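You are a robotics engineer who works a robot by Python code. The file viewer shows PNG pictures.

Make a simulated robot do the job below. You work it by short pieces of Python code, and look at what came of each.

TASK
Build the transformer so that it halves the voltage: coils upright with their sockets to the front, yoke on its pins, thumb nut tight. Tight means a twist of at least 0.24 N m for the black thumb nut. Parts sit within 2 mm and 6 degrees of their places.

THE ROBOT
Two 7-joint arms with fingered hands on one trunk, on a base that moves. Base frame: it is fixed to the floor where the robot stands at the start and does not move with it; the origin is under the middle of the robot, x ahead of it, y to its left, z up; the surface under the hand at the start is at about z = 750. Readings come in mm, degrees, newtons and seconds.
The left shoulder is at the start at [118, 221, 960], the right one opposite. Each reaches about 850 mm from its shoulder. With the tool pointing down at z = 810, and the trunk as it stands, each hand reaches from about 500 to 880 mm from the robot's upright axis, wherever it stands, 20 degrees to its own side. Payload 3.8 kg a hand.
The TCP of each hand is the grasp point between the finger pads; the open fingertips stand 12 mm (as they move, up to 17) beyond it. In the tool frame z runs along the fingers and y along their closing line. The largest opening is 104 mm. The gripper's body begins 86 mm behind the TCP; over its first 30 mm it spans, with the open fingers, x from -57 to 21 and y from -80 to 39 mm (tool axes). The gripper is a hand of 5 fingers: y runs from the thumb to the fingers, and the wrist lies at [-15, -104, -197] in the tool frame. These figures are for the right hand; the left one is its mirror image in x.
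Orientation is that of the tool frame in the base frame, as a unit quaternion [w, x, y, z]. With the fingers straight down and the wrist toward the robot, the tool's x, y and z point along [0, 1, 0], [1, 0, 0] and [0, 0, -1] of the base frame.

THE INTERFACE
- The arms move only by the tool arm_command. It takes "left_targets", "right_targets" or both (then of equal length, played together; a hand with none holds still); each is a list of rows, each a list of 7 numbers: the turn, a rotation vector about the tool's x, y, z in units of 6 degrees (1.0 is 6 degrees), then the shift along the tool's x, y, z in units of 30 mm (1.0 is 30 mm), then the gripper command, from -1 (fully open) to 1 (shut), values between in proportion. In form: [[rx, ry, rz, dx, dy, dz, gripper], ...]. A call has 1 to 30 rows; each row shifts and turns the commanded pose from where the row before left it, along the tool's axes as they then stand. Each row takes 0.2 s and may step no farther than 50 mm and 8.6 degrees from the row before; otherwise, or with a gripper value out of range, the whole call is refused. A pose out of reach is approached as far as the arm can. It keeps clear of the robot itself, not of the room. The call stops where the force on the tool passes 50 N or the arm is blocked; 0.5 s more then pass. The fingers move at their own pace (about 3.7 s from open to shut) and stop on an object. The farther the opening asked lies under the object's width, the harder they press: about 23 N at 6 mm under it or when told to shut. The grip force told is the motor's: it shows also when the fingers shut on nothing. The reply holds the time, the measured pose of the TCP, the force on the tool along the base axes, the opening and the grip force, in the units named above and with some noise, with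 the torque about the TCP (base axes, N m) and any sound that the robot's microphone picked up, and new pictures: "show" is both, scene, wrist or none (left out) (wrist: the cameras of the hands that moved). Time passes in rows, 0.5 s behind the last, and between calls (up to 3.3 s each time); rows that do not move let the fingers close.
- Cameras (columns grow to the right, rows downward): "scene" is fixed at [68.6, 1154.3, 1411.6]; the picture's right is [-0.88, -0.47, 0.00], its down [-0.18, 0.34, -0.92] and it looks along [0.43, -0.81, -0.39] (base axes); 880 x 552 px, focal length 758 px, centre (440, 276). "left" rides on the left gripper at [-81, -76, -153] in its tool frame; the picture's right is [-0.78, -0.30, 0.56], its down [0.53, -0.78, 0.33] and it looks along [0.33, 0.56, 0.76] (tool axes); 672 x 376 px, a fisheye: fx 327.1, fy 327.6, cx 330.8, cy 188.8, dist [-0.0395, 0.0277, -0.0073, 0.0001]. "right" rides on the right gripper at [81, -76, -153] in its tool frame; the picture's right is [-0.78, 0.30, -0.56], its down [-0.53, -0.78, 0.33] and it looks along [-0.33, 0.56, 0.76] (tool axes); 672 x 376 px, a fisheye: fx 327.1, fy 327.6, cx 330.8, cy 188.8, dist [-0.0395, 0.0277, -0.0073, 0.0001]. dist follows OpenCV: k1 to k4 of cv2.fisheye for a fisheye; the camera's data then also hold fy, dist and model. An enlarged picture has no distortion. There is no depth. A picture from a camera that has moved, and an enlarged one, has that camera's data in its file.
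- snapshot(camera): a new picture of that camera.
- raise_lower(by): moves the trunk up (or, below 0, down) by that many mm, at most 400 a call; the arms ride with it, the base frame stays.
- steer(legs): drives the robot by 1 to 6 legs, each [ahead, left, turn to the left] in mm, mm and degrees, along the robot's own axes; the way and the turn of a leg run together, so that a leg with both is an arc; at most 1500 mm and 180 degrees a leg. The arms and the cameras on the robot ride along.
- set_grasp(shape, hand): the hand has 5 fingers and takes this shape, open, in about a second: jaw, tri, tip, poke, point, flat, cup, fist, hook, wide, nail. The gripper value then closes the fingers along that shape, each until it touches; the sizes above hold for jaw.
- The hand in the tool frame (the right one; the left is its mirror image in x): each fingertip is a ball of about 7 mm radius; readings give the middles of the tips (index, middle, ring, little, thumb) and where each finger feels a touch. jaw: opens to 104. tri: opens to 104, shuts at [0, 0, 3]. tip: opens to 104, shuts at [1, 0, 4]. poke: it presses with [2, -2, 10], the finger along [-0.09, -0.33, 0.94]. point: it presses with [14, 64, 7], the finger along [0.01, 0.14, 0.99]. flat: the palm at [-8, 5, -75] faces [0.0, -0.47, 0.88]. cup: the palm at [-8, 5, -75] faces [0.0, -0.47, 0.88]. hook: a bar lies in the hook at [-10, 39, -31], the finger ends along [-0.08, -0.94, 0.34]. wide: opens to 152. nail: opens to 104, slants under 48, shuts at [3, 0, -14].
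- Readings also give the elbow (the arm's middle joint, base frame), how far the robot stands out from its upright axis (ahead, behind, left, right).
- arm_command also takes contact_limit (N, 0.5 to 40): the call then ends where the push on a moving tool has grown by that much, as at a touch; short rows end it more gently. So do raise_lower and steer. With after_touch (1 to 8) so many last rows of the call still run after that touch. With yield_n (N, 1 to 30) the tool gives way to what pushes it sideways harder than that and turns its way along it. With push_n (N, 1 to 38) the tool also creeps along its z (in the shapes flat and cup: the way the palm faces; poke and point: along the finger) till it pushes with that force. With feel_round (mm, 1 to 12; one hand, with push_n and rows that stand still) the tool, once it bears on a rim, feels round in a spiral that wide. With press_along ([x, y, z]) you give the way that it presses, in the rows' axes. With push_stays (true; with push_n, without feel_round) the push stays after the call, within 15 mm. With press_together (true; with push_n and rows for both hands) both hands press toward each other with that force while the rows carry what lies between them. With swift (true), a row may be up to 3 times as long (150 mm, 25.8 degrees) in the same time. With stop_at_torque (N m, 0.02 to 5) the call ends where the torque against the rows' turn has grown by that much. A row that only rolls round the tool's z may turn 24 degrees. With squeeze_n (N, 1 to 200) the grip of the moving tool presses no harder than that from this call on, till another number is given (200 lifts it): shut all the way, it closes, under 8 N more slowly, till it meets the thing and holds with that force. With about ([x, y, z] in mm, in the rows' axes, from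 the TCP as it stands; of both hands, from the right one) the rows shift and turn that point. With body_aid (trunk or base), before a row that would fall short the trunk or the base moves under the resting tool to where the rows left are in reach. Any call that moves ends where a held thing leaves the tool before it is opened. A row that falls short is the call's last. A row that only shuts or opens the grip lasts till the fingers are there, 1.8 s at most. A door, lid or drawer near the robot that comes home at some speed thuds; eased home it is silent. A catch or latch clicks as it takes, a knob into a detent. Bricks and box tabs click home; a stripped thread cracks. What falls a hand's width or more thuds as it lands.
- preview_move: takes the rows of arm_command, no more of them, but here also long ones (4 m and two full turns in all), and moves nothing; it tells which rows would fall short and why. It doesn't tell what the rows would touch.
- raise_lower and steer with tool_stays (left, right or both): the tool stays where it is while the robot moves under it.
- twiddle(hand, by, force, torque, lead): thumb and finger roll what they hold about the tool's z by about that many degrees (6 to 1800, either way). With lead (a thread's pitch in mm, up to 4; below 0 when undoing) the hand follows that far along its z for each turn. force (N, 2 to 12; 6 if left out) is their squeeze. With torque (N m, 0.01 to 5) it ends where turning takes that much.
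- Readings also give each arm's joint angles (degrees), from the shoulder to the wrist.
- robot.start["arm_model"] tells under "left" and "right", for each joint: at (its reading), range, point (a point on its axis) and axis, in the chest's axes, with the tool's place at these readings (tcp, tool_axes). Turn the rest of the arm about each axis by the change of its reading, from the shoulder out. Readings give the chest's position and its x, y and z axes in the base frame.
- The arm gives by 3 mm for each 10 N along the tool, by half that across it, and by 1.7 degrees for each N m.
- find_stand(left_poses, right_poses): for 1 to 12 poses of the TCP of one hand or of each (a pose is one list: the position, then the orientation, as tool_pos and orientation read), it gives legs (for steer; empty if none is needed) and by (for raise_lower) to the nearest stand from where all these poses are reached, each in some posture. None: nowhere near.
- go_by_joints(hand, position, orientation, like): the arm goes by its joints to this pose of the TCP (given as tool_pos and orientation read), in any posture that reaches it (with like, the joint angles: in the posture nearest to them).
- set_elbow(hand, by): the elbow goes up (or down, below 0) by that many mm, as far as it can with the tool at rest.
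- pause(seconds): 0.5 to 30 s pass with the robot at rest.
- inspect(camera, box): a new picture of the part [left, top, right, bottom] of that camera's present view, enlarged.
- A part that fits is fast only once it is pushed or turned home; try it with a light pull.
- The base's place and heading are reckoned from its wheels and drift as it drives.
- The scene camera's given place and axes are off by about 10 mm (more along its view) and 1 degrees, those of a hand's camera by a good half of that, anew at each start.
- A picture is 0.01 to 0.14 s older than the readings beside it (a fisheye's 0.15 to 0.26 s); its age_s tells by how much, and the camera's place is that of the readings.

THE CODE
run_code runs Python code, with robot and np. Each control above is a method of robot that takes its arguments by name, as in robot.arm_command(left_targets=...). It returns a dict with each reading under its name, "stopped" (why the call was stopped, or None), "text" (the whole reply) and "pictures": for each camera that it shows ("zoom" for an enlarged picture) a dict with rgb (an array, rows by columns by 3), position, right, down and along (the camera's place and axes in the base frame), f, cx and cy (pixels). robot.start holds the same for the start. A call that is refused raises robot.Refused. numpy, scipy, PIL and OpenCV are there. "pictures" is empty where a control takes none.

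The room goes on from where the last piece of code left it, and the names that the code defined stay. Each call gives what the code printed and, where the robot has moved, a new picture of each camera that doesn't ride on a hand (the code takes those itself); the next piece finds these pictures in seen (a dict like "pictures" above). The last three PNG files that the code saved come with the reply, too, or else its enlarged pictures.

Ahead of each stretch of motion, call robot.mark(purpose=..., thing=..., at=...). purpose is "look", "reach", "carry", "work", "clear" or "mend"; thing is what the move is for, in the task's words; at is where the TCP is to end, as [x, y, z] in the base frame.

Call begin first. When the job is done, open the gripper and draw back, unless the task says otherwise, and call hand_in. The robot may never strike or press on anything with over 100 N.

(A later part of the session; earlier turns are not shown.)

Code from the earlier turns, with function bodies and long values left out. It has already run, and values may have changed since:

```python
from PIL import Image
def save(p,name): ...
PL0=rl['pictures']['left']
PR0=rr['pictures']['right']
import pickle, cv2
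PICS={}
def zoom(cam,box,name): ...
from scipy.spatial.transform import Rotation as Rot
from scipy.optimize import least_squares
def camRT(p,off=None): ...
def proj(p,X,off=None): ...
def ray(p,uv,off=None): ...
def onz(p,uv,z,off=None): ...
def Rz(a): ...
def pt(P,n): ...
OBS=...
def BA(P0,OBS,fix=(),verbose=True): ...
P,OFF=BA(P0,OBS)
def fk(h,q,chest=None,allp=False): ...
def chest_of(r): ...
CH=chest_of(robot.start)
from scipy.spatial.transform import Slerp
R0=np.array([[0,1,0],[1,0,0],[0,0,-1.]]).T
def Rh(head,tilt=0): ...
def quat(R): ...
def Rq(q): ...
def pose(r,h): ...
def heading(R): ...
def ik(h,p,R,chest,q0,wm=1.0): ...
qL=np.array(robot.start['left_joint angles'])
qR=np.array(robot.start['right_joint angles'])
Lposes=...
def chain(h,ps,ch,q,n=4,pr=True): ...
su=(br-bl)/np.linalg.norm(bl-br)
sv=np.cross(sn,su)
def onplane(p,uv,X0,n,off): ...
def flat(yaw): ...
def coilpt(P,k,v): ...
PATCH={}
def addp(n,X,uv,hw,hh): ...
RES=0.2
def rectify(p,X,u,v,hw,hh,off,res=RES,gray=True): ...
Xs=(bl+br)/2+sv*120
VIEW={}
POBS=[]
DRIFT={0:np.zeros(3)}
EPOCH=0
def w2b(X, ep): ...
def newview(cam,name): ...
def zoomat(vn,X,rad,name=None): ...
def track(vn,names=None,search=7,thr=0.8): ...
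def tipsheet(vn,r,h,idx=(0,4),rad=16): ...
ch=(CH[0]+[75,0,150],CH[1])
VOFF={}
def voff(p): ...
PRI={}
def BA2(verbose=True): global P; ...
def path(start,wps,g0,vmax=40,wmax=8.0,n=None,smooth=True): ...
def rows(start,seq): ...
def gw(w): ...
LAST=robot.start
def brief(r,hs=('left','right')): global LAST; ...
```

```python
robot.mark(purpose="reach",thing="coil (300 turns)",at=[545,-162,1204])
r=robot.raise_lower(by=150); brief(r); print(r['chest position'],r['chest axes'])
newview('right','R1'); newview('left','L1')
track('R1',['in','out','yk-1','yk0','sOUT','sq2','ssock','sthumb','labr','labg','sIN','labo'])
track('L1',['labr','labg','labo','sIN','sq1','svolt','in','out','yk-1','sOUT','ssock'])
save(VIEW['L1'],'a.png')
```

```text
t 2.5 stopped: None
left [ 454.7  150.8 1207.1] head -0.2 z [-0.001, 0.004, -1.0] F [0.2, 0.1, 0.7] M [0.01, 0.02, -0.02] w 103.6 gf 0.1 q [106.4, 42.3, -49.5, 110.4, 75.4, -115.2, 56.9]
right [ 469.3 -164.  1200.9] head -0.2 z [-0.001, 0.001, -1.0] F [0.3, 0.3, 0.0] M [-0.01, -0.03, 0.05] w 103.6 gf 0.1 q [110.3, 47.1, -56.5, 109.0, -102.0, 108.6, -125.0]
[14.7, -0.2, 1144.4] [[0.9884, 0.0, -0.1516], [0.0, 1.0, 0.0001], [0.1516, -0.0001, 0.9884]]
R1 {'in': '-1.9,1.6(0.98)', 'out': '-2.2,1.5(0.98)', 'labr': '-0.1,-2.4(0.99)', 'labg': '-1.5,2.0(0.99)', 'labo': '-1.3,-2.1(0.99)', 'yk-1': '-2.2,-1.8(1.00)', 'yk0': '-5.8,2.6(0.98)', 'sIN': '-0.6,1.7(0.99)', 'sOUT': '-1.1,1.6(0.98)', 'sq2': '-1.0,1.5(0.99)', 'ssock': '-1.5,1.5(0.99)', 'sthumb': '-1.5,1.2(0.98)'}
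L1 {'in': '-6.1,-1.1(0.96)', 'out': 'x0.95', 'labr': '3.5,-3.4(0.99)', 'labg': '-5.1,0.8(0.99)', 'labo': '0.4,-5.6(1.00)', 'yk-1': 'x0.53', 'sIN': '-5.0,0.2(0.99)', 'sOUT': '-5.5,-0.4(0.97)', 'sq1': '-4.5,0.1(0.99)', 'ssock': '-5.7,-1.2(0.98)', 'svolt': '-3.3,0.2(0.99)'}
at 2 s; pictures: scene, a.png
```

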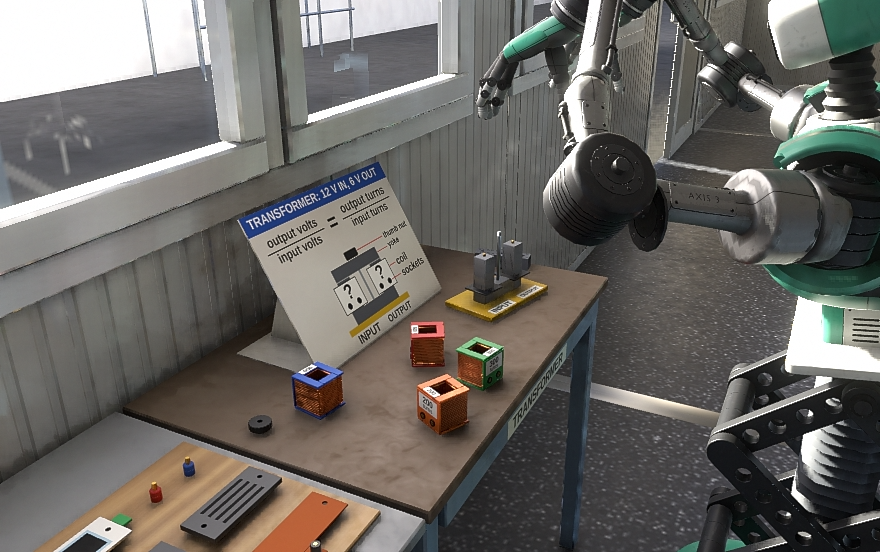

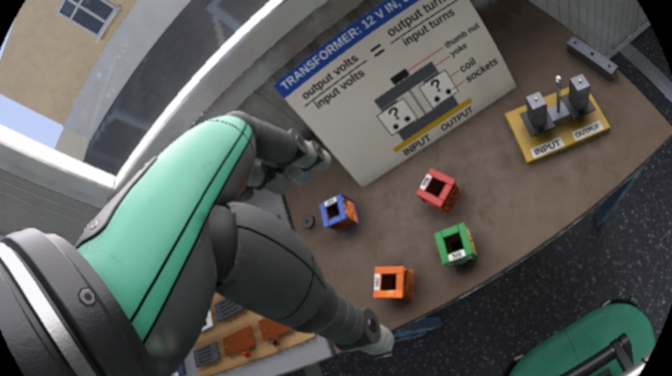

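```python
CH=chest_of(r)
print(VIEW['L1']['position'],VIEW['R1']['position'])
newview('right','R1b'); newview('left','L1b')
print(VIEW['L1b']['position'],VIEW['R1b']['position'])
track('R1b',['in','out','yk-1','sOUT','sq2','ssock','sthumb','labr','labg','sIN','labo'],search=9)
track('L1b',['labr','labg','labo','sIN','sq1','svolt','in','out','yk-1','sOUT','ssock','labbu'],search=9)
zoomat('L1b',pt(P,'nut'),35,'L1nut');
newview('scene','S0'); zoomat('S0',[P['cx'],P['cy'],810],110,'S0core2');
```

```text
[ 379.    68.7 1361. ] [ 395.7  -80.9 1354.5]
[ 379.    68.7 1361. ] [ 395.7  -80.9 1354.5]
R1b {'in': '-1.9,1.6(0.98)', 'out': '-2.2,1.5(0.98)', 'labr': '-0.1,-2.4(0.99)', 'labg': '-1.5,2.0(0.99)', 'labo': '-1.3,-2.1(0.99)', 'yk-1': '-2.2,-1.8(1.00)', 'sIN': '-0.6,1.7(0.99)', 'sOUT': '-1.1,1.7(0.98)', 'sq2': '-1.0,1.5(0.99)', 'ssock': '-1.5,1.4(0.99)', 'sthumb': '-1.5,1.2(0.98)'}
L1b {'in': '-6.1,-1.1(0.96)', 'out': '-6.9,-1.6(0.95)', 'labr': '3.5,-3.4(0.99)', 'labg': '-5.0,0.8(0.99)', 'labo': '0.4,-5.6(1.00)', 'labbu': 'x0.26', 'yk-1': 'x0.98', 'sIN': '-5.0,0.2(0.99)', 'sOUT': '-5.5,-0.4(0.97)', 'sq1': '-4.5,0.1(0.99)', 'ssock': '-5.7,-1.2(0.98)', 'svolt': '-3.3,0.2(0.99)'}
at 2 s; pictures: L1nut.png, S0core2.png
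```

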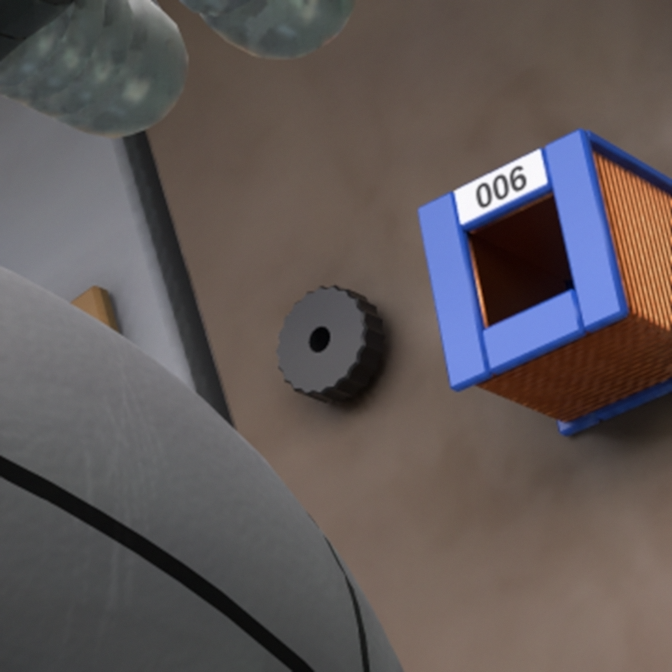

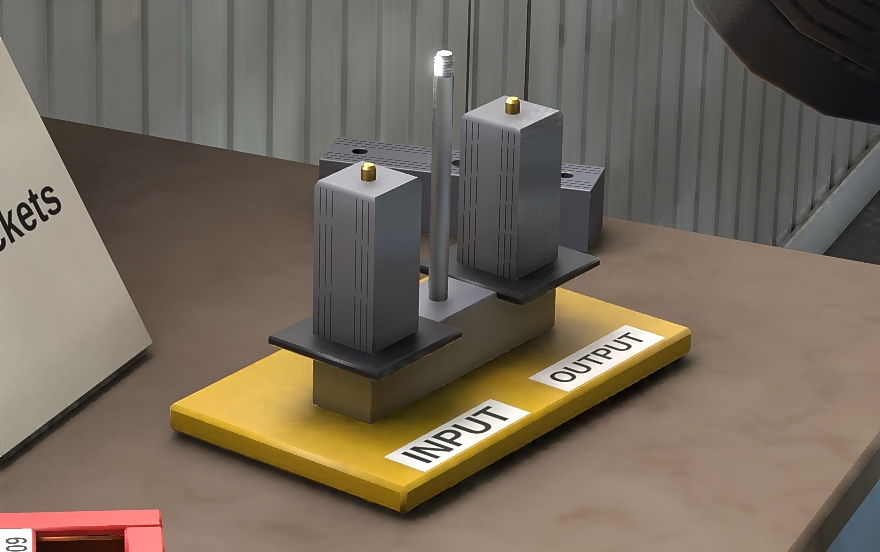

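```python
POBS[:]=[o for o in POBS if o[0]['view'] not in('R1','L1') and not(o[0]['view']=='S0' and o[1] in('labo','yk1','labbu'))]
PATCH['labbu']['T']=None
track('L1b',['labbu']); 
OBS['L1nut']={'nut':(319,338),'bu.t.FR':(418,209),'bu.t.FL':(582,129),'bu.t.BL':(626,315),'bu.t.BR':(451,390)}
track('S0',['in','out'])
BA2()
for dx in (110,140):
    ch=(CH[0]+[dx,0,0],CH[1]); print(dx)
    chain('right',[((470+dx,-162,1204),0),((528,137,880),-11),((528,137,790),-11),((619,-215,950),-13),((619,-215,830),-13),((695,-343,850),-81),((695,-343,772),-81),((630,-169,930),-13)],ch,np.array(r['right_joint angles']))
    chain('left',[((455+dx,150,1210),0)]+Lposes,ch,np.array(r['left_joint angles']))
```

```text
L1b {'labbu': '0.0,0.0(1.00)'}
S0 {'in': '0.7,0.6(0.97)', 'out': '0.4,0.5(0.97)'}
L0 55 rms 0.42 worst sh.i.BL 0.98 [-0.61 -0.14  0.87 -0.06 -0.14  0.15]
L1b 16 rms 0.21 worst labg 0.21 [ 0.55  0.17 -0.73  0.05  0.16 -0.13]
R0 50 rms 0.53 worst base.t.FL 1.35 [-0.01 -0.68  0.16  0.04 -0.    0.02]
R1b 11 rms 0.08 worst sIN 0.13 [ 0.03  0.74 -0.15 -0.05  0.01 -0.03]
S0 56 rms 0.45 worst base.b.BL 1.20 None
{'zt': 762.5, 'cx': 624.8, 'cy': -164.2, 'cyaw': -13.2, 'd': 46.8, 'leg': 13.7, 'zleg': 106.6, 'zpin': 112.3, 'zrod': 144.8, 'sh': 26.3, 'zsh': 42.2, 'bx': 57.1, 'by': 96.2, 'bx0': -0.0, 'zb': 11.0, 'rx': 633.1, 'ry': 116.6, 'ryaw': -149.8, 'gx': 525.5, 'gy': 136.4, 'gyaw': -11.1, 'ox': 522.5, 'oy': 270.2, 'oyaw': -115.7, 'ca': 27.9, 'cb': 27.8, 'ch': 57.1, 'yx': 687.4, 'yy': -334.4, 'yyaw': -80.8, 'yh': 27.4, 'nx': 753.2, 'ny': 415.4, 'nh': 13.9, 'bux': 711.3, 'buy': 323.9, 'buyaw': 171.2}
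{'scene': array([  7.32, -15.97,  24.17,  -0.66,   0.09,   0.36]), 'left': array([-3.51,  2.99,  5.92, -0.71,  0.28,  0.22]), 'right': array([ 1.31,  2.61,  0.96, -0.76,  0.27, -0.34])} {0: array([0., 0., 0.])}
sd zt,cx,cy [3.5 3.4 3.4] L [3.04 2.97 3.14 0.17 0.13 0.21] R [3.03 3.12 3.08 0.16 0.12 0.2 ]
110
right [ 580. -162. 1204.] 0 [ 126.   51.  -75.  109.  -93.   99. -123.] 0 16 elbow [ 342. -431. 1240.]
right [528. 137. 880.] -11 [ 110.   -5. -108.   98. -116.   86.  -62.] 0 18 elbow [ 449. -168. 1184.]
right [528. 137. 790.] -11 [  90.   -4. -108.   93. -134.   89.  -64.] 0 19 elbow [ 448. -171. 1085.]
right [ 619. -215.  950.] -13 [ 112.   63. -103.  123. -122.   76. -103.] 0 21 elbow [ 318. -470. 1167.]
right [ 619. -215.  830.] -13 [ 100.   60. -111.  119. -139.   66.  -93.] 0 25 elbow [ 333. -461. 1131.]
right [ 695. -343.  850.] -81 [ 106.   43. -116.   82. -114.   89.  -57.] 0 26 elbow [ 396. -401. 1154.]
right [ 695. -343.  772.] -81 [  94.   40. -112.   75. -120.   84.  -55.] 0 31 elbow [ 403. -389. 1107.]
right [ 630. -169.  930.] -13 [ 111.   54. -105.  119. -124.   76.  -95.] 0 25 elbow [ 357. -440. 1172.]
left [ 565.  150. 1210.] 0 [ 127.   50.  -74.  110.   88. -100.   59.] 0 15 elbow [ 343.  427. 1246.]
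left [637.6 116.8 880. ] -100 [ 88.  43. -84.  81. 116. -71. -68.] 0 44 elbow [ 395.  397. 1097.]
left [637.6 116.8 870. ] -149.7 [ 101.   21. -110.   54.  136.  -95. -121.] 0 20 elbow [ 447.  298. 1141.]
left [637.6 116.8 790. ] -149.7 [  91.   17. -109.   45.  131.  -92. -127.] 0 23 elbow [ 448.  278. 1093.]
left [637.6 116.8 900. ] -100 [ 92.  43. -87.  82. 119. -71. -68.] 0 44 elbow [ 396.  398. 1112.]
left [ 641. -122.  915.] -13 [ 99.   8. -94.  88.  55. -73.  74.] 0 31 elbow [ 457.  233. 1136.]
left [ 641. -122.  830.] -13 [ 84.   7. -92.  85.  41. -71.  73.] 0 30 elbow [ 448.  229. 1065.]
left [759. 419. 768.] 0 [ 76.  55. -84.  62.  77. -36.  12.] 0 60 elbow [ 342.  443. 1067.]
left [ 630. -169.  915.] -30 [ 95.   4. -91.  83.  57. -66.  56.] 0 27 elbow [ 457.  213. 1121.]
140
right [ 610. -162. 1204.] 0 [ 126.   51.  -75.  109.  -93.   99. -123.] 0 16 elbow [ 372. -431. 1240.]
right [528. 137. 880.] -11 [ 110.   -6. -107.  103. -115.   89.  -57.] 0 17 elbow [ 477. -163. 1187.]
right [528. 137. 790.] -11 [  90.   -5. -109.   97. -133.   91.  -59.] 0 18 elbow [ 478. -166. 1088.]
right [ 619. -215.  950.] -13 [ 113.   67. -103.  129. -122.   78. -100.] 0 15 elbow [ 331. -479. 1166.]
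right [ 619. -215.  830.] -13 [ 100.   64. -112.  125. -141.   68.  -90.] 0 19 elbow [ 348. -471. 1131.]
right [ 695. -343.  850.] -81 [ 108.   47. -118.   90. -114.   91.  -53.] 0 24 elbow [ 410. -419. 1160.]
right [ 695. -343.  772.] -81 [  95.   45. -113.   84. -121.   86.  -51.] 0 29 elbow [ 418. -409. 1112.]
right [ 630. -169.  930.] -13 [ 112.   57. -106.  126. -124.   78.  -92.] 0 18 elbow [ 375. -450. 1173.]
left [ 595.  150. 1210.] 0 [ 127.   50.  -74.  110.   88. -100.   59.] 0 15 elbow [ 373.  427. 1246.]
left [637.6 116.8 880. ] -100 [ 87.  47. -84.  90. 115. -69. -65.] 0 46 elbow [ 409.  416. 1097.]
left [637.6 116.8 870. ] -149.7 [ 101.   27. -107.   67.  133.  -91. -115.] 0 24 elbow [ 466.  331. 1142.]
left [637.6 116.8 790. ] -149.7 [  92.   24. -107.   60.  128.  -87. -120.] 0 28 elbow [ 469.  315. 1098.]
left [637.6 116.8 900. ] -100 [ 92.  48. -87.  91. 118. -69. -64.] 0 46 elbow [ 410.  418. 1113.]
left [ 641. -122.  915.] -13 [ 98.  10. -93.  95.  53. -77.  78.] 0 33 elbow [ 487.  240. 1132.]
left [ 641. -122.  830.] -13 [ 86.   9. -95.  91.  41. -73.  78.] 0 32 elbow [ 479.  236. 1071.]
left [759. 419. 768.] 0 [ 77.  62. -88.  72.  74. -34.  19.] 0 59 elbow [ 347.  464. 1078.]
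left [ 630. -169.  915.] -30 [ 96.   6. -91.  90.  55. -68.  61.] 0 29 elbow [ 487.  220. 1123.]
at 2 s; pictures: 130_zoom.png, 131_zoom.png, 132_zoom.png
```

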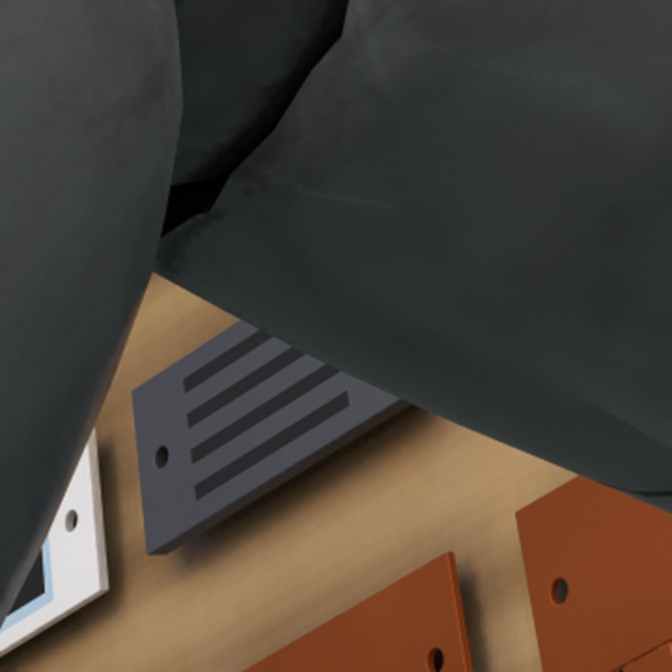

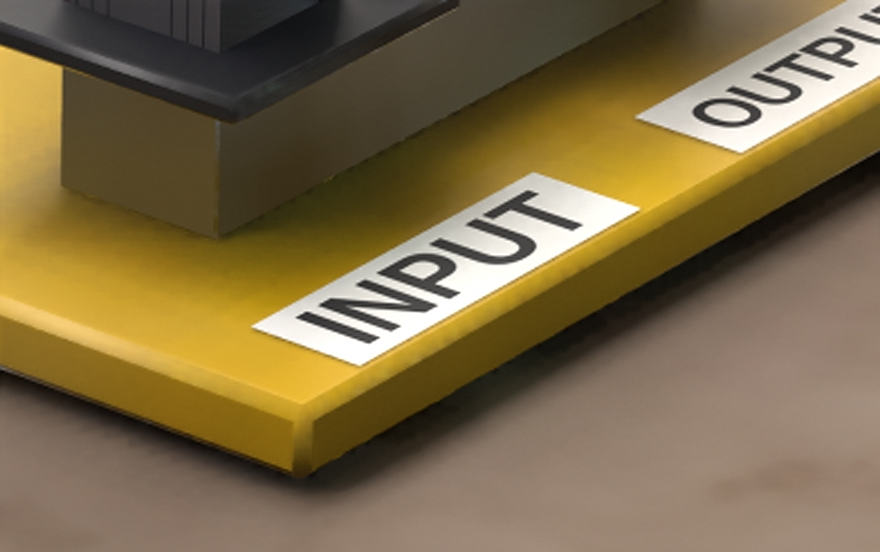

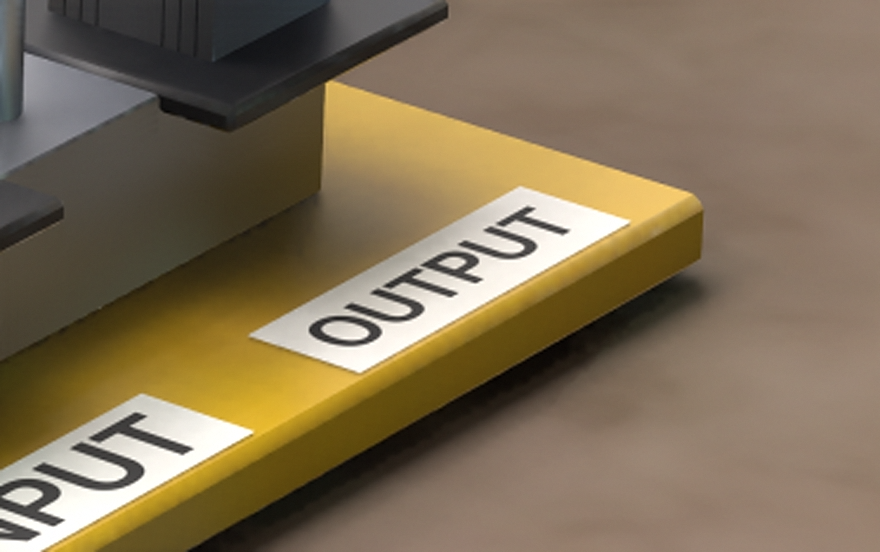

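```python
POBS[:]=[o for o in POBS if o[1]!='labbu']
addp('labbu',coilpt(P,'bu',[-22,0,P['ch']]),flat(P['buyaw']),12,5.5)
for i in(0,1): PATCH['yk%d'%i]['X']=pt(P,'yh.%d'%i)
track('L1b',['labbu']); track('S0',['labbu'])
robot.mark(purpose="reach",thing="coil (300 turns)",at=[594,-164,1201])
r=robot.steer(legs=[[125,0,0]]); brief(r); print(r['robot x, y, heading'],r['chest position'],r['chest axes'])
EPOCH=1; DRIFT[1]=np.zeros(3); CH=chest_of(r)
```

```text
L1b {'labbu': '0.0,0.0(1.00)'}
S0 {'labbu': '-4.5,0.3(0.98)'}
t 4.0 stopped: None
left [ 579.2  150.2 1208.7] head 0.0 z [-0.003, 0.003, -1.0] F [0.4, -0.4, 0.4] M [0.02, 0.03, 0.03] w 103.6 gf 0.1 q [106.6, 42.2, -49.5, 110.2, 75.4, -115.2, 56.9]
right [ 595.7 -162.1 1202.8] head 0.2 z [-0.004, -0.001, -1.0] F [0.8, 0.0, 0.5] M [0.05, 0.02, 0.04] w 103.6 gf 0.0 q [110.4, 46.9, -56.5, 108.9, -102.0, 108.6, -125.0]
[124.1, -1.0, 0.2] [139.4, 0.5, 1143.3] [[0.9882, 0.0017, -0.153], [-0.0017, 1.0, 0.0], [0.153, 0.0003, 0.9882]]
at 4 s; pictures: scene, 133_zoom.png, 134_zoom.png
```

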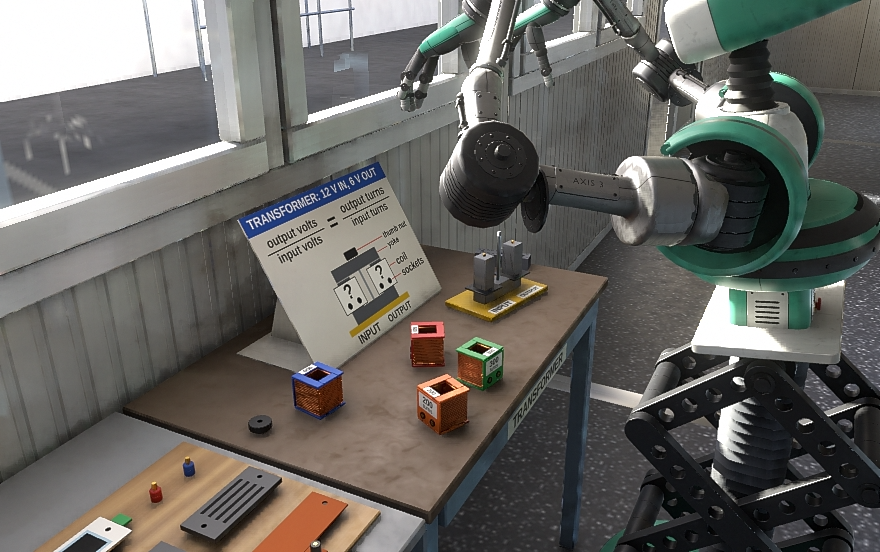

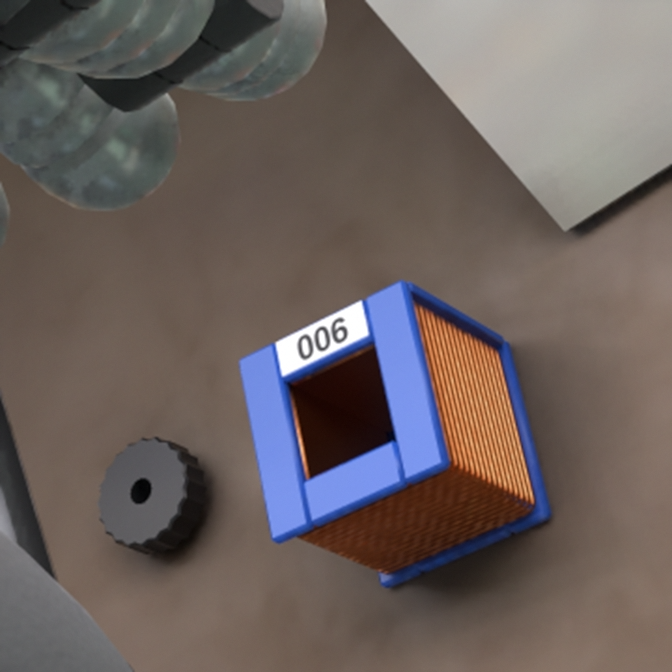

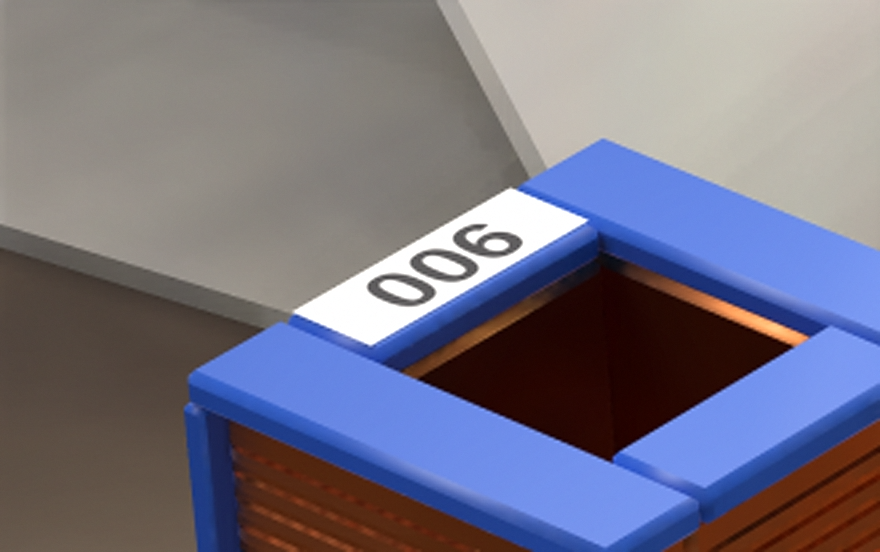

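```python
newview('right','R2'); newview('left','L2')
track('R2',['in','out','sOUT','sq2','ssock','labr','labg','sIN','labo'],search=10)
track('L2',['labr','labg','labo','sIN','sq1','in','out','yk-1','sOUT','ssock'],search=10)
def BA2(verbose=True):
    global P
    keys=list(P); ln=[n for n in PATCH if any(o[1]==n for o in POBS)]
    vs=sorted({o[0]['view'] for o in POBS if o[0]['cam']!='scene'}|{PICS[k]['view'] for k in OBS if PICS[k]['cam']!='scene'}); eps=[k for k in DRIFT if k]
    L0=np.array([PATCH[n]['X'] for n in ln])
    x0=np.r_[[P[k] for k in keys],OFF['scene'],OFF['left'],OFF['right'],L0.ravel(),np.ravel([VOFF.get(v,np.zeros(6)) for v in vs]),np.ravel([DRIFT[k] for k in eps])]
    items=[]
    def mk(p,n,uv,s):
        d=np.array([(uv[0]-p['cx'])/p['f'],(uv[1]-p['cy'])/p['f'],1]); items.append((p['view'],n,d/np.linalg.norm(d),s,camRT(p),p['cam'],p['ep']))
    for pn,ob in OBS.items():
        for n,uv in ob.items(): mk(PICS[pn],n,uv,.2 if n[:3] in('pin','rod','nut','yh.') else .5)
    for p,n,uv in POBS: mk(p,n,uv,.12 if p['cam']!='scene' else .25)
    D=np.array([i[2] for i in items]); S=np.array([i[3] for i in items]); RR=np.array([i[4][0] for i in items]); TT=np.array([i[4][1] for i in items]); EP=np.array([i[6] for i in items])
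    names=sorted({i[1] for i in items})
    def unpack(x):
        i=len(keys); P_=dict(zip(keys,x[:i])); O=dict(zip(('scene','left','right'),x[i:i+18].reshape(3,6))); i+=18
        L=dict(zip(ln,x[i:i+3*len(ln)].reshape(-1,3))); i+=3*len(ln)
        V=dict(zip(vs,x[i:i+6*len(vs)].reshape(-1,6))); i+=6*len(vs)
        return P_,O,L,V,dict(zip(eps,x[i:].reshape(-1,3)))
    def res(x,rep=False):
        P_,O,L,V,Dr=unpack(x); DRIFT.update(Dr)
        XX={n:(L[n] if n in L else pt(P_,n)) for n in names}
        X=np.array([XX[i[1]] for i in items])
        for k in eps: X[EP==k]=w2b(X[EP==k],k)
        o=np.array([O[i[5]]+V.get(i[0],0) for i in items])
        t=TT+np.einsum('nij,nj->ni',RR,o[:,:3]); R=RR@Rot.from_rotvec(np.radians(o[:,3:])).as_matrix()
        E=np.cross(np.einsum('nji,nj->ni',R,X-t),D)
        if rep:
            en=np.linalg.norm(E,axis=1)
            for v in sorted({i[0] for i in items}):
                ii=[k for k,i in enumerate(items) if i[0]==v]; w=max(ii,key=lambda k:en[k]/S[k])
                print(v,len(ii),'rms %.2f'%np.sqrt(np.mean(en[ii]**2)),'worst',items[w][1],'%.2f'%en[w],V.get(v))
        return np.r_[(E/S[:,None]).ravel(),O['scene']/np.array([8,8,14,.7,.7,.7]),O['left']/np.array([3.5,3.5,3.5,.4,.4,.4]),O['right']/np.array([3.5,3.5,3.5,.4,.4,.4]),
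            np.ravel([V[v]/np.array([.7,.7,.7,.12,.12,.12]) for v in vs]),np.ravel([Dr[k]/np.array([3,3,.3]) for k in eps]),(P_['zt']-750)/10,[(P_[k]-a)/s for k,(a,s) in PRI.items()],
            ((np.array([L[n] for n in ln])-L0)/40).ravel()]
    s=least_squares(res,x0,loss='soft_l1',f_scale=2,x_scale='jac',max_nfev=40)
    res(s.x,verbose); P_,O,L,V,Dr=unpack(s.x); P=P_; OFF.update(O); VOFF.update(V)
    for n in ln: PATCH[n]['X']=L[n]
    sd=np.sqrt(np.diag(np.linalg.pinv(s.jac.T@s.jac)))
    print({k:round(float(v),1) for k,v in P.items()}); print(OFF,DRIFT); print('sd zt,cx,cy',sd[:3],'L',sd[len(keys)+6:len(keys)+12],'R',sd[len(keys)+12:len(keys)+18])
BA2()
G=w2b(coilpt(P,'g',[0,0,P['ch']]),1); gh=P['gyaw']+DRIFT[1][2]; print(G,gh)
st=pose(LAST,'right')
seq=path(st,[((565,-70,985),Rh(-5),gw(92)),(G+[0,2,45],Rh(gh),gw(82))],-1,vmax=44)
rw=rows(st,seq); print(len(rw),max(np.linalg.norm(x[3:6])*30 for x in rw))
print(robot.preview_move(right_targets=rw)['text'])
Image.fromarray(np.vstack([VIEW['L2']['rgb'],VIEW['R2']['rgb']])).save('a.png')
```

```text
R2 {'in': '0.1,5.4(0.97)', 'out': '0.5,5.6(0.97)', 'labr': '-2.5,-4.5(0.99)', 'labg': '-0.7,4.2(0.99)', 'sIN': '1.9,6.6(0.96)', 'sOUT': '1.2,6.9(0.95)', 'sq2': '1.1,6.6(0.98)', 'ssock': '0.5,7.0(0.96)'}
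L2 {'in': '1.8,8.5(0.97)', 'out': '2.5,8.8(0.97)', 'labr': '-5.6,-5.5(0.99)', 'labg': '1.1,7.1(0.98)', 'labo': '-6.6,-0.9(0.99)', 'yk-1': '-8.1,6.8(0.99)', 'sIN': '2.4,9.5(0.95)', 'sOUT': '1.3,9.9(0.93)', 'sq1': '2.0,8.8(0.98)', 'ssock': '0.1,9.8(0.95)'}
L0 55 rms 0.42 worst yh.1 0.65 [-0.72 -1.12  1.17 -0.09 -0.1   0.1 ]
L1b 16 rms 0.20 worst bu.t.BL 0.67 [ 0.12  0.64 -1.79  0.17  0.17 -0.25]
L2 10 rms 0.04 worst out 0.07 [ 0.4   0.44  0.38 -0.1  -0.04  0.11]
R0 50 rms 0.55 worst pin.i 0.66 [ 0.15 -1.22  0.29 -0.03 -0.01 -0.02]
R1b 11 rms 0.04 worst sIN 0.06 [ 0.51  0.86 -1.58 -0.03  0.05 -0.04]
R2 8 rms 0.05 worst ssock 0.07 [-0.56  0.31  0.99  0.02 -0.01  0.04]
S0 57 rms 0.47 worst yh.-1 0.94 None
{'zt': 758.8, 'cx': 628.4, 'cy': -166.4, 'cyaw': -13.2, 'd': 47.3, 'leg': 13.8, 'zleg': 107.9, 'zpin': 113.6, 'zrod': 146.4, 'sh': 26.6, 'zsh': 42.8, 'bx': 57.8, 'by': 97.2, 'bx0': 0.1, 'zb': 11.2, 'rx': 636.8, 'ry': 117.5, 'ryaw': -149.8, 'gx': 528.0, 'gy': 137.5, 'gyaw': -11.1, 'ox': 524.8, 'oy': 272.7, 'oyaw': -115.6, 'ca': 28.3, 'cb': 28.1, 'ch': 57.7, 'yx': 692.2, 'yy': -338.5, 'yyaw': -80.9, 'yh': 27.7, 'nx': 758.3, 'ny': 419.8, 'nh': 14.2, 'bux': 715.9, 'buy': 327.2, 'buyaw': 171.2}
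{'scene': array([  5.51, -14.61,  10.68,  -0.65,   0.02,   0.39]), 'left': array([-4.  ,  3.58,  5.08, -0.63,  0.15,  0.22]), 'right': array([ 3.03,  3.29,  0.95, -0.6 ,  0.31, -0.27])} {0: array([0., 0., 0.]), 1: array([ 4.16, -0.52,  0.1 ])}
sd zt,cx,cy [3.46 3.09 3.14] L [2.73 2.72 2.75 0.17 0.12 0.2 ] R [2.81 2.82 2.66 0.16 0.13 0.19]
[531.93 136.76 816.48] -10.962001780583691
14 43.250480406173935
every row is in reach
right fingertips at the last pose, as now bent (base frame): [[589.0, 135.0, 860.0], [587.0, 118.0, 859.0], [583.0, 102.0, 863.0], [578.0, 87.0, 882.0], [473.0, 152.0, 861.0]]
at 4 s; pictures: scene, a.png
```

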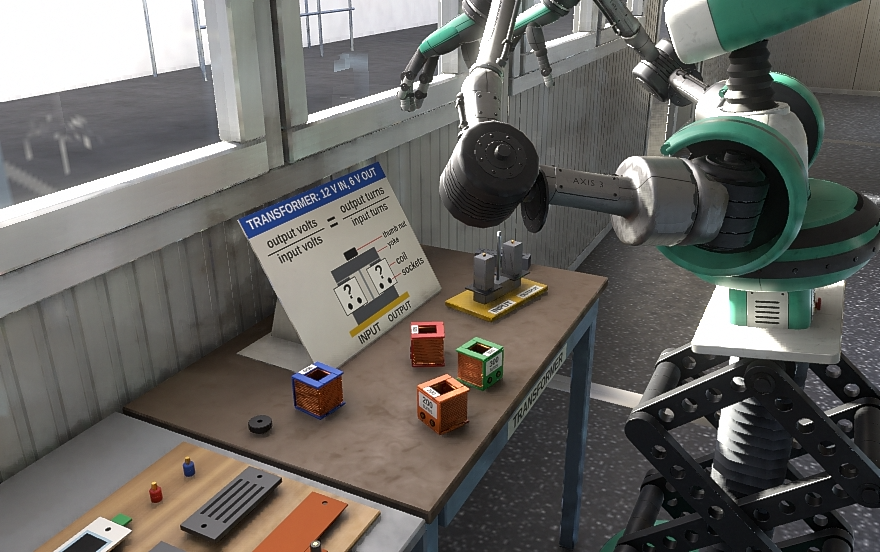

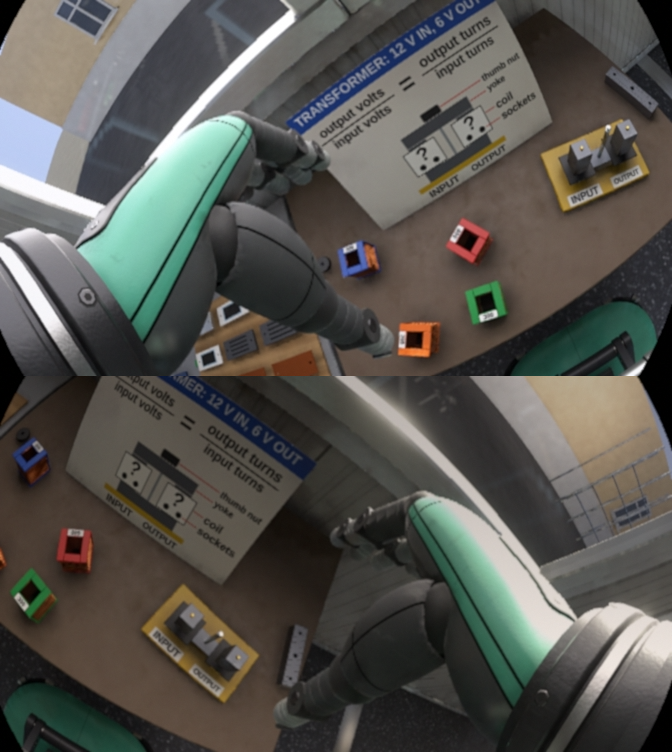

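```python
CMD={}; GRIP={'left':-1,'right':-1}
def go(h,wps,vmax=42,wmax=8,n=None,start=None,pre=False,smooth=True,hold=0,**kw):
    st=start or CMD.get(h) or pose(LAST,h)
    seq=path(st,wps,GRIP[h],vmax=vmax,wmax=wmax,n=n,smooth=smooth); seq+= [seq[-1]]*hold; rw=rows(st,seq)
    if pre:
        print(len(rw),'rows',robot.preview_move(**{h+'_targets':rw})['text']); return
    r=robot.arm_command(**{h+'_targets':rw},**kw)
    GRIP[h]=seq[-1][2]; CMD[h]=(seq[-1][0],seq[-1][1]) if not r['stopped'] else None
    brief(r,(h,))
    if r['stopped']: print(r['text'][:600])
    return r
T=G+[-2,2,42]
robot.mark(purpose="reach",thing="coil (300 turns)",at=[float(v) for v in T])
r=robot.set_grasp(shape='tri',hand='right'); brief(r,('right',))
newview('right','R3'); newview('left','L3')
track('R3',['in','out','sOUT','ssock','labr','labg','sIN'],search=10)
track('L3',['labr','labg','labo','labbu','sIN','in','out','yk-1','ssock'],search=10)
r=go('right',[((565,-70,985),Rh(-5),gw(92)),(T,Rh(gh),gw(78))],vmax=44)
print(T, r['right_fingertips'], r['chest position'])
newview('right','R4'); save(VIEW['R4'],'a.png')
```

```text
t 4.9 stopped: None
right [ 591.5 -162.8 1203. ] head 0.2 z [0.003, 0.0, -1.0] F [-0.8, 0.0, -0.6] M [-0.02, -0.02, -0.02] w 102.1 gf 0.1 q [110.4, 46.9, -56.5, 108.9, -102.0, 108.6, -125.0]
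R3 {'in': '2.1,-5.1(0.99)', 'out': '2.3,-5.0(0.99)', 'labr': '2.5,5.2(0.99)', 'labg': '2.0,-5.7(0.99)', 'sIN': '-1.4,-6.2(0.99)', 'sOUT': '-0.2,-6.0(0.99)', 'ssock': '0.8,-5.3(1.00)'}
L3 {'in': '2.5,-4.3(0.99)', 'out': '3.1,-4.4(0.99)', 'labr': '2.0,3.9(1.00)', 'labg': '1.1,-5.0(0.99)', 'labo': '4.5,1.7(0.99)', 'labbu': '0.1,3.7(0.99)', 'yk-1': '5.2,2.5(0.99)', 'sIN': '0.3,-4.1(0.99)', 'ssock': '2.9,-3.6(1.00)'}
t 8.2 stopped: None
right [531.7 140.4 862. ] head -10.9 z [-0.004, 0.002, -1.0] F [-0.2, 0.6, 0.5] M [-0.01, 0.03, 0.01] w 79.5 gf 0.1 q [89.5, -2.1, -95.9, 98.3, -134.1, 99.7, -69.4]
   right joints allow a turn about the tool's z of : [60.0, -90.0]
[529.93 138.76 858.48] [[9.2, 49.2, 3.8], [-9.0, 46.9, 3.8], [-24.4, -7.5, -55.1], [-36.5, -9.0, -62.0], [0.0, -45.8, 3.2]] [137.1, -1.2, 1143.1]
at 8 s; pictures: scene, a.png
```

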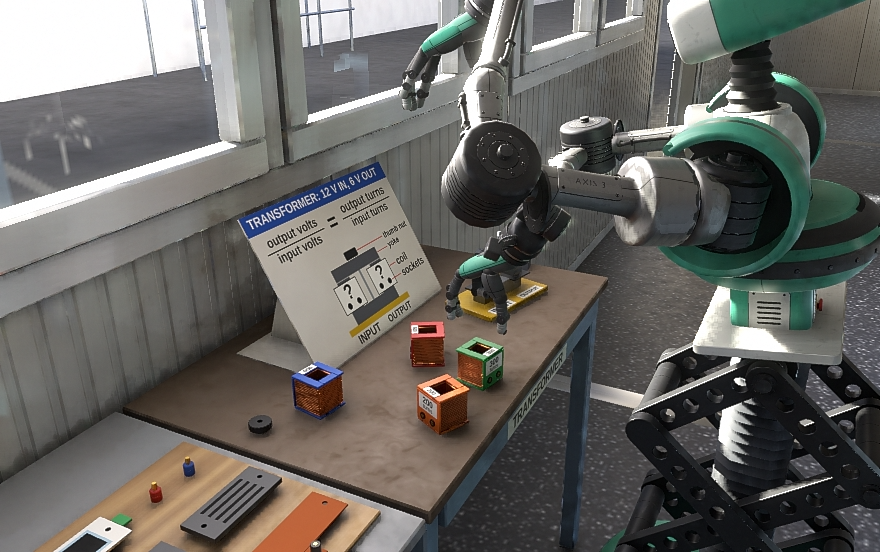

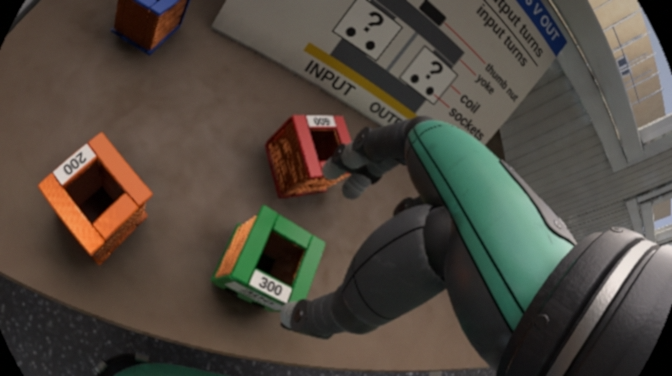

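```python
src='''
def BA2(verbose=True):
    global P
    keys=list(P); ln=[n for n in PATCH if any(o[1]==n for o in POBS)]
    vs=sorted({o[0]['view'] for o in POBS if o[0]['cam']!='scene'}|{PICS[k]['view'] for k in OBS if PICS[k]['cam']!='scene'}); eps=[k for k in DRIFT if k]
    L0=np.array([PATCH[n]['X'] for n in ln])
    x0=np.r_[[P[k] for k in keys],OFF['scene'],OFF['left'],OFF['right'],L0.ravel(),np.ravel([VOFF.get(v,np.zeros(6)) for v in vs]),np.ravel([DRIFT[k] for k in eps])]
    items=[]
    def mk(p,n,uv,s):
        d=np.array([(uv[0]-p['cx'])/p['f'],(uv[1]-p['cy'])/p['f'],1]); items.append((p['view'],n,d/np.linalg.norm(d),s,camRT(p),p['cam'],p['ep']))
    for pn,ob in OBS.items():
        for n,uv in ob.items(): mk(PICS[pn],n,uv,.2 if n[:3] in('pin','rod','nut','yh.') else .5)
    for p,n,uv in POBS: mk(p,n,uv,.12 if p['cam']!='scene' else .25)
    D=np.array([i[2] for i in items]); S=np.array([i[3] for i in items]); RR=np.array([i[4][0] for i in items]); TT=np.array([i[4][1] for i in items]); EP=np.array([i[6] for i in items])
    names=sorted({i[1] for i in items})
    def unpack(x):
        i=len(keys); P_=dict(zip(keys,x[:i])); O=dict(zip(('scene','left','right'),x[i:i+18].reshape(3,6))); i+=18
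        L=dict(zip(ln,x[i:i+3*len(ln)].reshape(-1,3))); i+=3*len(ln)
        V=dict(zip(vs,x[i:i+6*len(vs)].reshape(-1,6))); i+=6*len(vs)
        return P_,O,L,V,dict(zip(eps,x[i:].reshape(-1,3)))
    def res(x,rep=False):
        P_,O,L,V,Dr=unpack(x); DRIFT.update(Dr)
        XX={n:(L[n] if n in L else pt(P_,n)) for n in names}
        X=np.array([XX[i[1]] for i in items])
        for k in eps: X[EP==k]=w2b(X[EP==k],k)
        o=np.array([O[i[5]]+V.get(i[0],0) for i in items])
        t=TT+np.einsum('nij,nj->ni',RR,o[:,:3]); R=RR@Rot.from_rotvec(np.radians(o[:,3:])).as_matrix()
        E=np.cross(np.einsum('nji,nj->ni',R,X-t),D)
        if rep:
            en=np.linalg.norm(E,axis=1)
            for v in sorted({i[0] for i in items}):
                ii=[k for k,i in enumerate(items) if i[0]==v]; w=max(ii,key=lambda k:en[k]/S[k])
                print(v,len(ii),'rms %.2f'%np.sqrt(np.mean(en[ii]**2)),'worst',items[w][1],'%.2f'%en[w],V.get(v))
        return np.r_[(E/S[:,None]).ravel(),O['scene']/np.array([8,8,14,.7,.7,.7]),O['left']/np.array([3.5,3.5,3.5,.4,.4,.4]),O['right']/np.array([3.5,3.5,3.5,.4,.4,.4]),
            np.ravel([V[v]/VSIG/LOOSE.get(v,1) for v in vs]),np.ravel([Dr[k]/np.array([3,3,.3]) for k in eps]),(P_['zt']-750)/10,[(P_[k]-a)/s for k,(a,s) in PRI.items()],
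            ((np.array([L[n] for n in ln])-L0)/40).ravel()]
    s=least_squares(res,x0,loss='soft_l1',f_scale=2,x_scale='jac',max_nfev=40)
    res(s.x,verbose); P_,O,L,V,Dr=unpack(s.x); P=P_; OFF.update(O); VOFF.update(V)
    for n in ln: PATCH[n]['X']=L[n]
    sd=np.sqrt(np.diag(np.linalg.pinv(s.jac.T@s.jac)))
    print({k:round(float(v),1) for k,v in P.items()}); print(OFF,DRIFT); print('sd zt,cx,cy',sd[:3],'L',sd[len(keys)+6:len(keys)+12],'R',sd[len(keys)+12:len(keys)+18])
'''
exec(src); BASRC=src
VSIG=np.array([.6,.6,.6,.1,.1,.1]); LOOSE={'R1b':4,'L1b':4,'R2':8,'L2':8}
track('R4',['labr','labg','labo','sIN','sq1','sq2','ssock','sthumb'],search=10)
BA2()
CAMT={}
for h,v in(('left',PL0),('right',PR0)):
    CAMT[h]=(np.array([-81 if h=='left' else 81,-76,-153.]),R0.T@camRT(v)[0])
def toolcam(v):
    R,t=camRT(v); c,Rc=CAMT[v['cam']]; Rt=R@Rc.T; return t-Rt@c,Rt
for k in('R0','R3','R4'): print(k,toolcam(VIEW[k])[0],heading(toolcam(VIEW[k])[1]))
print(fk('right',r['right_joint angles'],chest_of(r))[0])
G=w2b(coilpt(P,'g',[0,0,P['ch']]),1); print(G)
zoomat('S0',[530,137,860],80,'s'); zoomat('R4',G-[0,0,15],48,'R4g');
```

```text
R4 {'labr': 'x0.41', 'labg': '-7.9,-6.3(0.95)', 'labo': '7.2,-2.6(0.98)', 'sIN': '-7.2,-6.1(0.99)', 'sq1': '-7.0,-5.9(0.99)', 'sq2': '-6.8,-6.1(0.99)', 'ssock': '-6.7,-6.2(0.98)', 'sthumb': '-6.7,-6.2(0.99)'}
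L0 55 rms 0.42 worst yh.0 0.64 [-0.13 -0.09  0.27 -0.01 -0.03  0.05]
L1b 16 rms 0.21 worst bu.t.BL 0.74 [-0.27  1.84 -4.72  0.33  0.21 -0.33]
L2 10 rms 0.03 worst ssock 0.04 [ 0.63  5.17 -4.96  0.05 -0.01  0.05]
L3 9 rms 0.03 worst sIN 0.04 [ 0.04 -0.04  0.14 -0.04  0.02 -0.  ]
R0 50 rms 0.57 worst pin.i 0.67 [-0.43  0.29  0.73  0.02 -0.02 -0.05]
R1b 11 rms 0.03 worst sthumb 0.05 [ 0.92  2.43 -3.2   0.08  0.07 -0.03]
R2 8 rms 0.03 worst labr 0.06 [-1.93  5.2  -3.4   0.16  0.01  0.09]
R3 7 rms 0.06 worst labg 0.12 [ 0.01 -0.85 -0.18 -0.01 -0.06  0.07]
R4 7 rms 0.03 worst sIN 0.05 [ 0.57  0.3  -0.18 -0.06  0.11 -0.03]
S0 57 rms 0.48 worst yh.-1 0.98 None
{'zt': 751.5, 'cx': 632.4, 'cy': -172.4, 'cyaw': -13.4, 'd': 48.1, 'leg': 14.0, 'zleg': 109.7, 'zpin': 115.6, 'zrod': 148.9, 'sh': 27.1, 'zsh': 43.5, 'bx': 58.8, 'by': 98.9, 'bx0': 0.2, 'zb': 11.3, 'rx': 642.0, 'ry': 116.4, 'ryaw': -150.0, 'gx': 531.3, 'gy': 137.1, 'gyaw': -11.3, 'ox': 528.6, 'oy': 274.7, 'oyaw': -115.8, 'ca': 28.8, 'cb': 28.6, 'ch': 58.7, 'yx': 696.7, 'yy': -347.7, 'yyaw': -81.1, 'yh': 28.1, 'nx': 766.7, 'ny': 423.5, 'nh': 14.5, 'bux': 723.2, 'buy': 329.4, 'buyaw': 171.0}
{'scene': array([ -1.94, -12.01,  -6.61,  -0.66,   0.19,   0.49]), 'left': array([-4.02,  1.65,  5.6 , -0.58,  0.11,  0.41]), 'right': array([ 6.73,  3.61,  1.61, -0.74,  0.39, -0.08])} {0: array([0., 0., 0.]), 1: array([-2.23,  0.66,  0.08])}
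sd zt,cx,cy [2.91 2.67 2.72] L [2.61 2.64 2.85 0.12 0.1  0.15] R [2.93 2.59 2.62 0.13 0.09 0.13]
R0 [ 469.8 -162.5 1054.8] -1.4087785691314772e-15
R3 [ 592.43 -162.15 1203.58] 0.2058313857784709
R4 [531.67 142.62 862.25] -10.877649715136458
[531.97 139.61 861.5 ]
[528.91 137.57 810.17]
at 8 s; pictures: s.png, R4g.png
```

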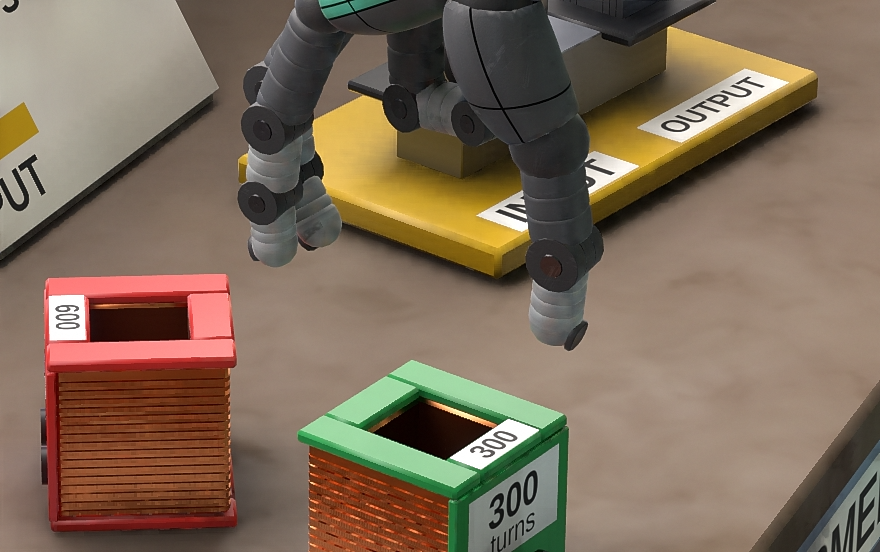

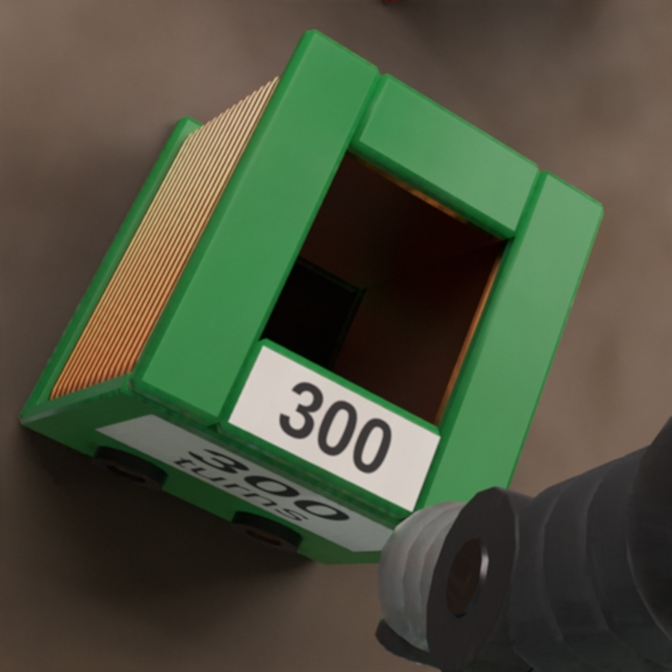

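```python
TIPS=[] # (cam, point in nominal camera axes, direction, sigma)
nom={0:[6,59,3],1:[-11,59,4],4:[0,-59.5,2]}
for h,vn,uvs in(('right','R0',{0:(208,208),1:(203,207),4:(238,197)}),('left','L0',{0:(221,202),1:(222,211),4:(229,211)})):
    for i,uv in uvs.items():
        p=PICS[vn+'tip%d'%i]; uv=np.array(uv)/.6; X=np.array(robot.start[h+'_fingertips'][i]); c,Rc=CAMT[h]
        d=np.array([(uv[0]-p['cx'])/p['f'],(uv[1]-p['cy'])/p['f'],1]); TIPS.append((h,Rc.T@(X-c),d/np.linalg.norm(d),1.3))
STIPS=[]
p0=(np.array(r['right_tool_pos'])+toolcam(VIEW['R4'])[0]+fk('right',r['right_joint angles'],chest_of(r))[0])/3; Rt=pose(r,'right')[1]
for i,uv in{0:(274,243),1:(319,224),4:(555,318)}.items(): STIPS.append(({k:v for k,v in PICS['s'].items() if k!='rgb'},p0+Rt@np.array(r['right_fingertips'][i]),uv,1.5))
def b2w(X,ep=1):
    d=DRIFT[ep]; c=np.array([630,0,0.]); return (np.asarray(X,float)-c-[d[0],d[1],0])@Rz(d[2])+c
def extra(O):
    out=[]
    for h,X,d,s in TIPS:
        o=O[h]; out+=list(np.cross(Rot.from_rotvec(np.radians(o[3:])).as_matrix().T@(X-o[:3]),d)/s)
    for p,X,uv,s in STIPS:
        t,d=ray(p,uv,O['scene']); out+=list(np.cross(b2w(X)-t,d)/s)
    return np.array(out)
print(extra(OFF).reshape(-1,3))
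exec(BASRC.replace("return np.r_[(E/S","return np.r_[extra(O),(E/S"))
OBS['R4g']={'g.t.FL':(132,377),'g.t.BL':(310,30),'g.t.BR':(603,206)}
BA2(); print(extra(OFF).reshape(-1,3))
G=w2b(coilpt(P,'g',[0,0,P['ch']]),1); print(G,p0)
```

```text
[[-1.43  2.31  0.22]
 [-1.55  1.91  0.2 ]
 [-0.47  3.   -1.57]
 [ 1.95  1.8   0.2 ]
 [ 1.04  1.71  0.16]
 [-0.02  1.95 -1.  ]
 [-0.99 -0.07 -0.77]
 [-1.02  0.1  -1.1 ]
 [-1.15 -0.19 -0.52]]
L0 55 rms 0.42 worst yh.0 0.64 [-0.15 -0.04  0.22 -0.01 -0.03  0.04]
L1b 16 rms 0.20 worst bu.t.BL 0.73 [-0.23  1.91 -4.75  0.32  0.21 -0.34]
L2 10 rms 0.03 worst in 0.04 [ 0.64  5.25 -4.98  0.05 -0.01  0.05]
L3 9 rms 0.03 worst sIN 0.04 [ 0.05 -0.    0.13 -0.04  0.02  0.  ]
R0 50 rms 0.57 worst pin.i 0.67 [-0.37  0.26  0.82  0.02 -0.01 -0.05]
R1b 11 rms 0.03 worst sthumb 0.05 [ 0.97  2.42 -3.07  0.08  0.08 -0.03]
R2 8 rms 0.03 worst labr 0.05 [-1.89  5.18 -3.27  0.15  0.02  0.09]
R3 7 rms 0.06 worst labg 0.12 [ 0.01 -0.86 -0.09 -0.01 -0.05  0.08]
R4 10 rms 0.31 worst g.t.FL 0.79 [ 0.71  0.44 -0.29 -0.07  0.11 -0.03]
S0 57 rms 0.48 worst yh.-1 0.97 None
{'zt': 751.2, 'cx': 632.2, 'cy': -169.2, 'cyaw': -13.4, 'd': 48.1, 'leg': 14.0, 'zleg': 109.7, 'zpin': 115.6, 'zrod': 148.9, 'sh': 27.1, 'zsh': 43.5, 'bx': 58.8, 'by': 98.9, 'bx0': 0.2, 'zb': 11.4, 'rx': 642.1, 'ry': 119.5, 'ryaw': -150.0, 'gx': 531.6, 'gy': 140.3, 'gyaw': -11.3, 'ox': 528.9, 'oy': 277.8, 'oyaw': -115.9, 'ca': 28.7, 'cb': 28.6, 'ch': 58.6, 'yx': 696.2, 'yy': -344.5, 'yyaw': -81.2, 'yh': 28.2, 'nx': 767.2, 'ny': 426.3, 'nh': 14.5, 'bux': 723.5, 'buy': 332.3, 'buyaw': 170.9}
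{'scene': array([ -4.92, -10.52,  -8.56,  -0.65,   0.25,   0.52]), 'left': array([-6.48,  3.44,  7.21, -0.54,  0.14,  0.46]), 'right': array([ 3.75,  1.95,  0.66, -0.78,  0.41, -0.03])} {0: array([0., 0., 0.]), 1: array([-2.18,  0.82,  0.07])}
sd zt,cx,cy [0.97 1.03 0.9 ] L [0.74 0.71 0.98 0.11 0.1  0.14] R [0.68 0.63 1.01 0.12 0.09 0.12]
[[-0.23  0.12  0.02]
 [-0.39 -0.25  0.02]
 [ 0.25  0.86 -0.39]
 [ 0.59  0.03  0.02]
 [-0.25  0.01 -0.02]
 [-0.59  0.1   0.05]
 [ 0.17 -0.05  0.25]
 [ 0.14  0.12 -0.1 ]
 [ 0.09 -0.2   0.42]]
[529.22 141.04 809.82] [531.78 140.87 861.92]
at 8 s; pictures: none, as the robot has not moved
```

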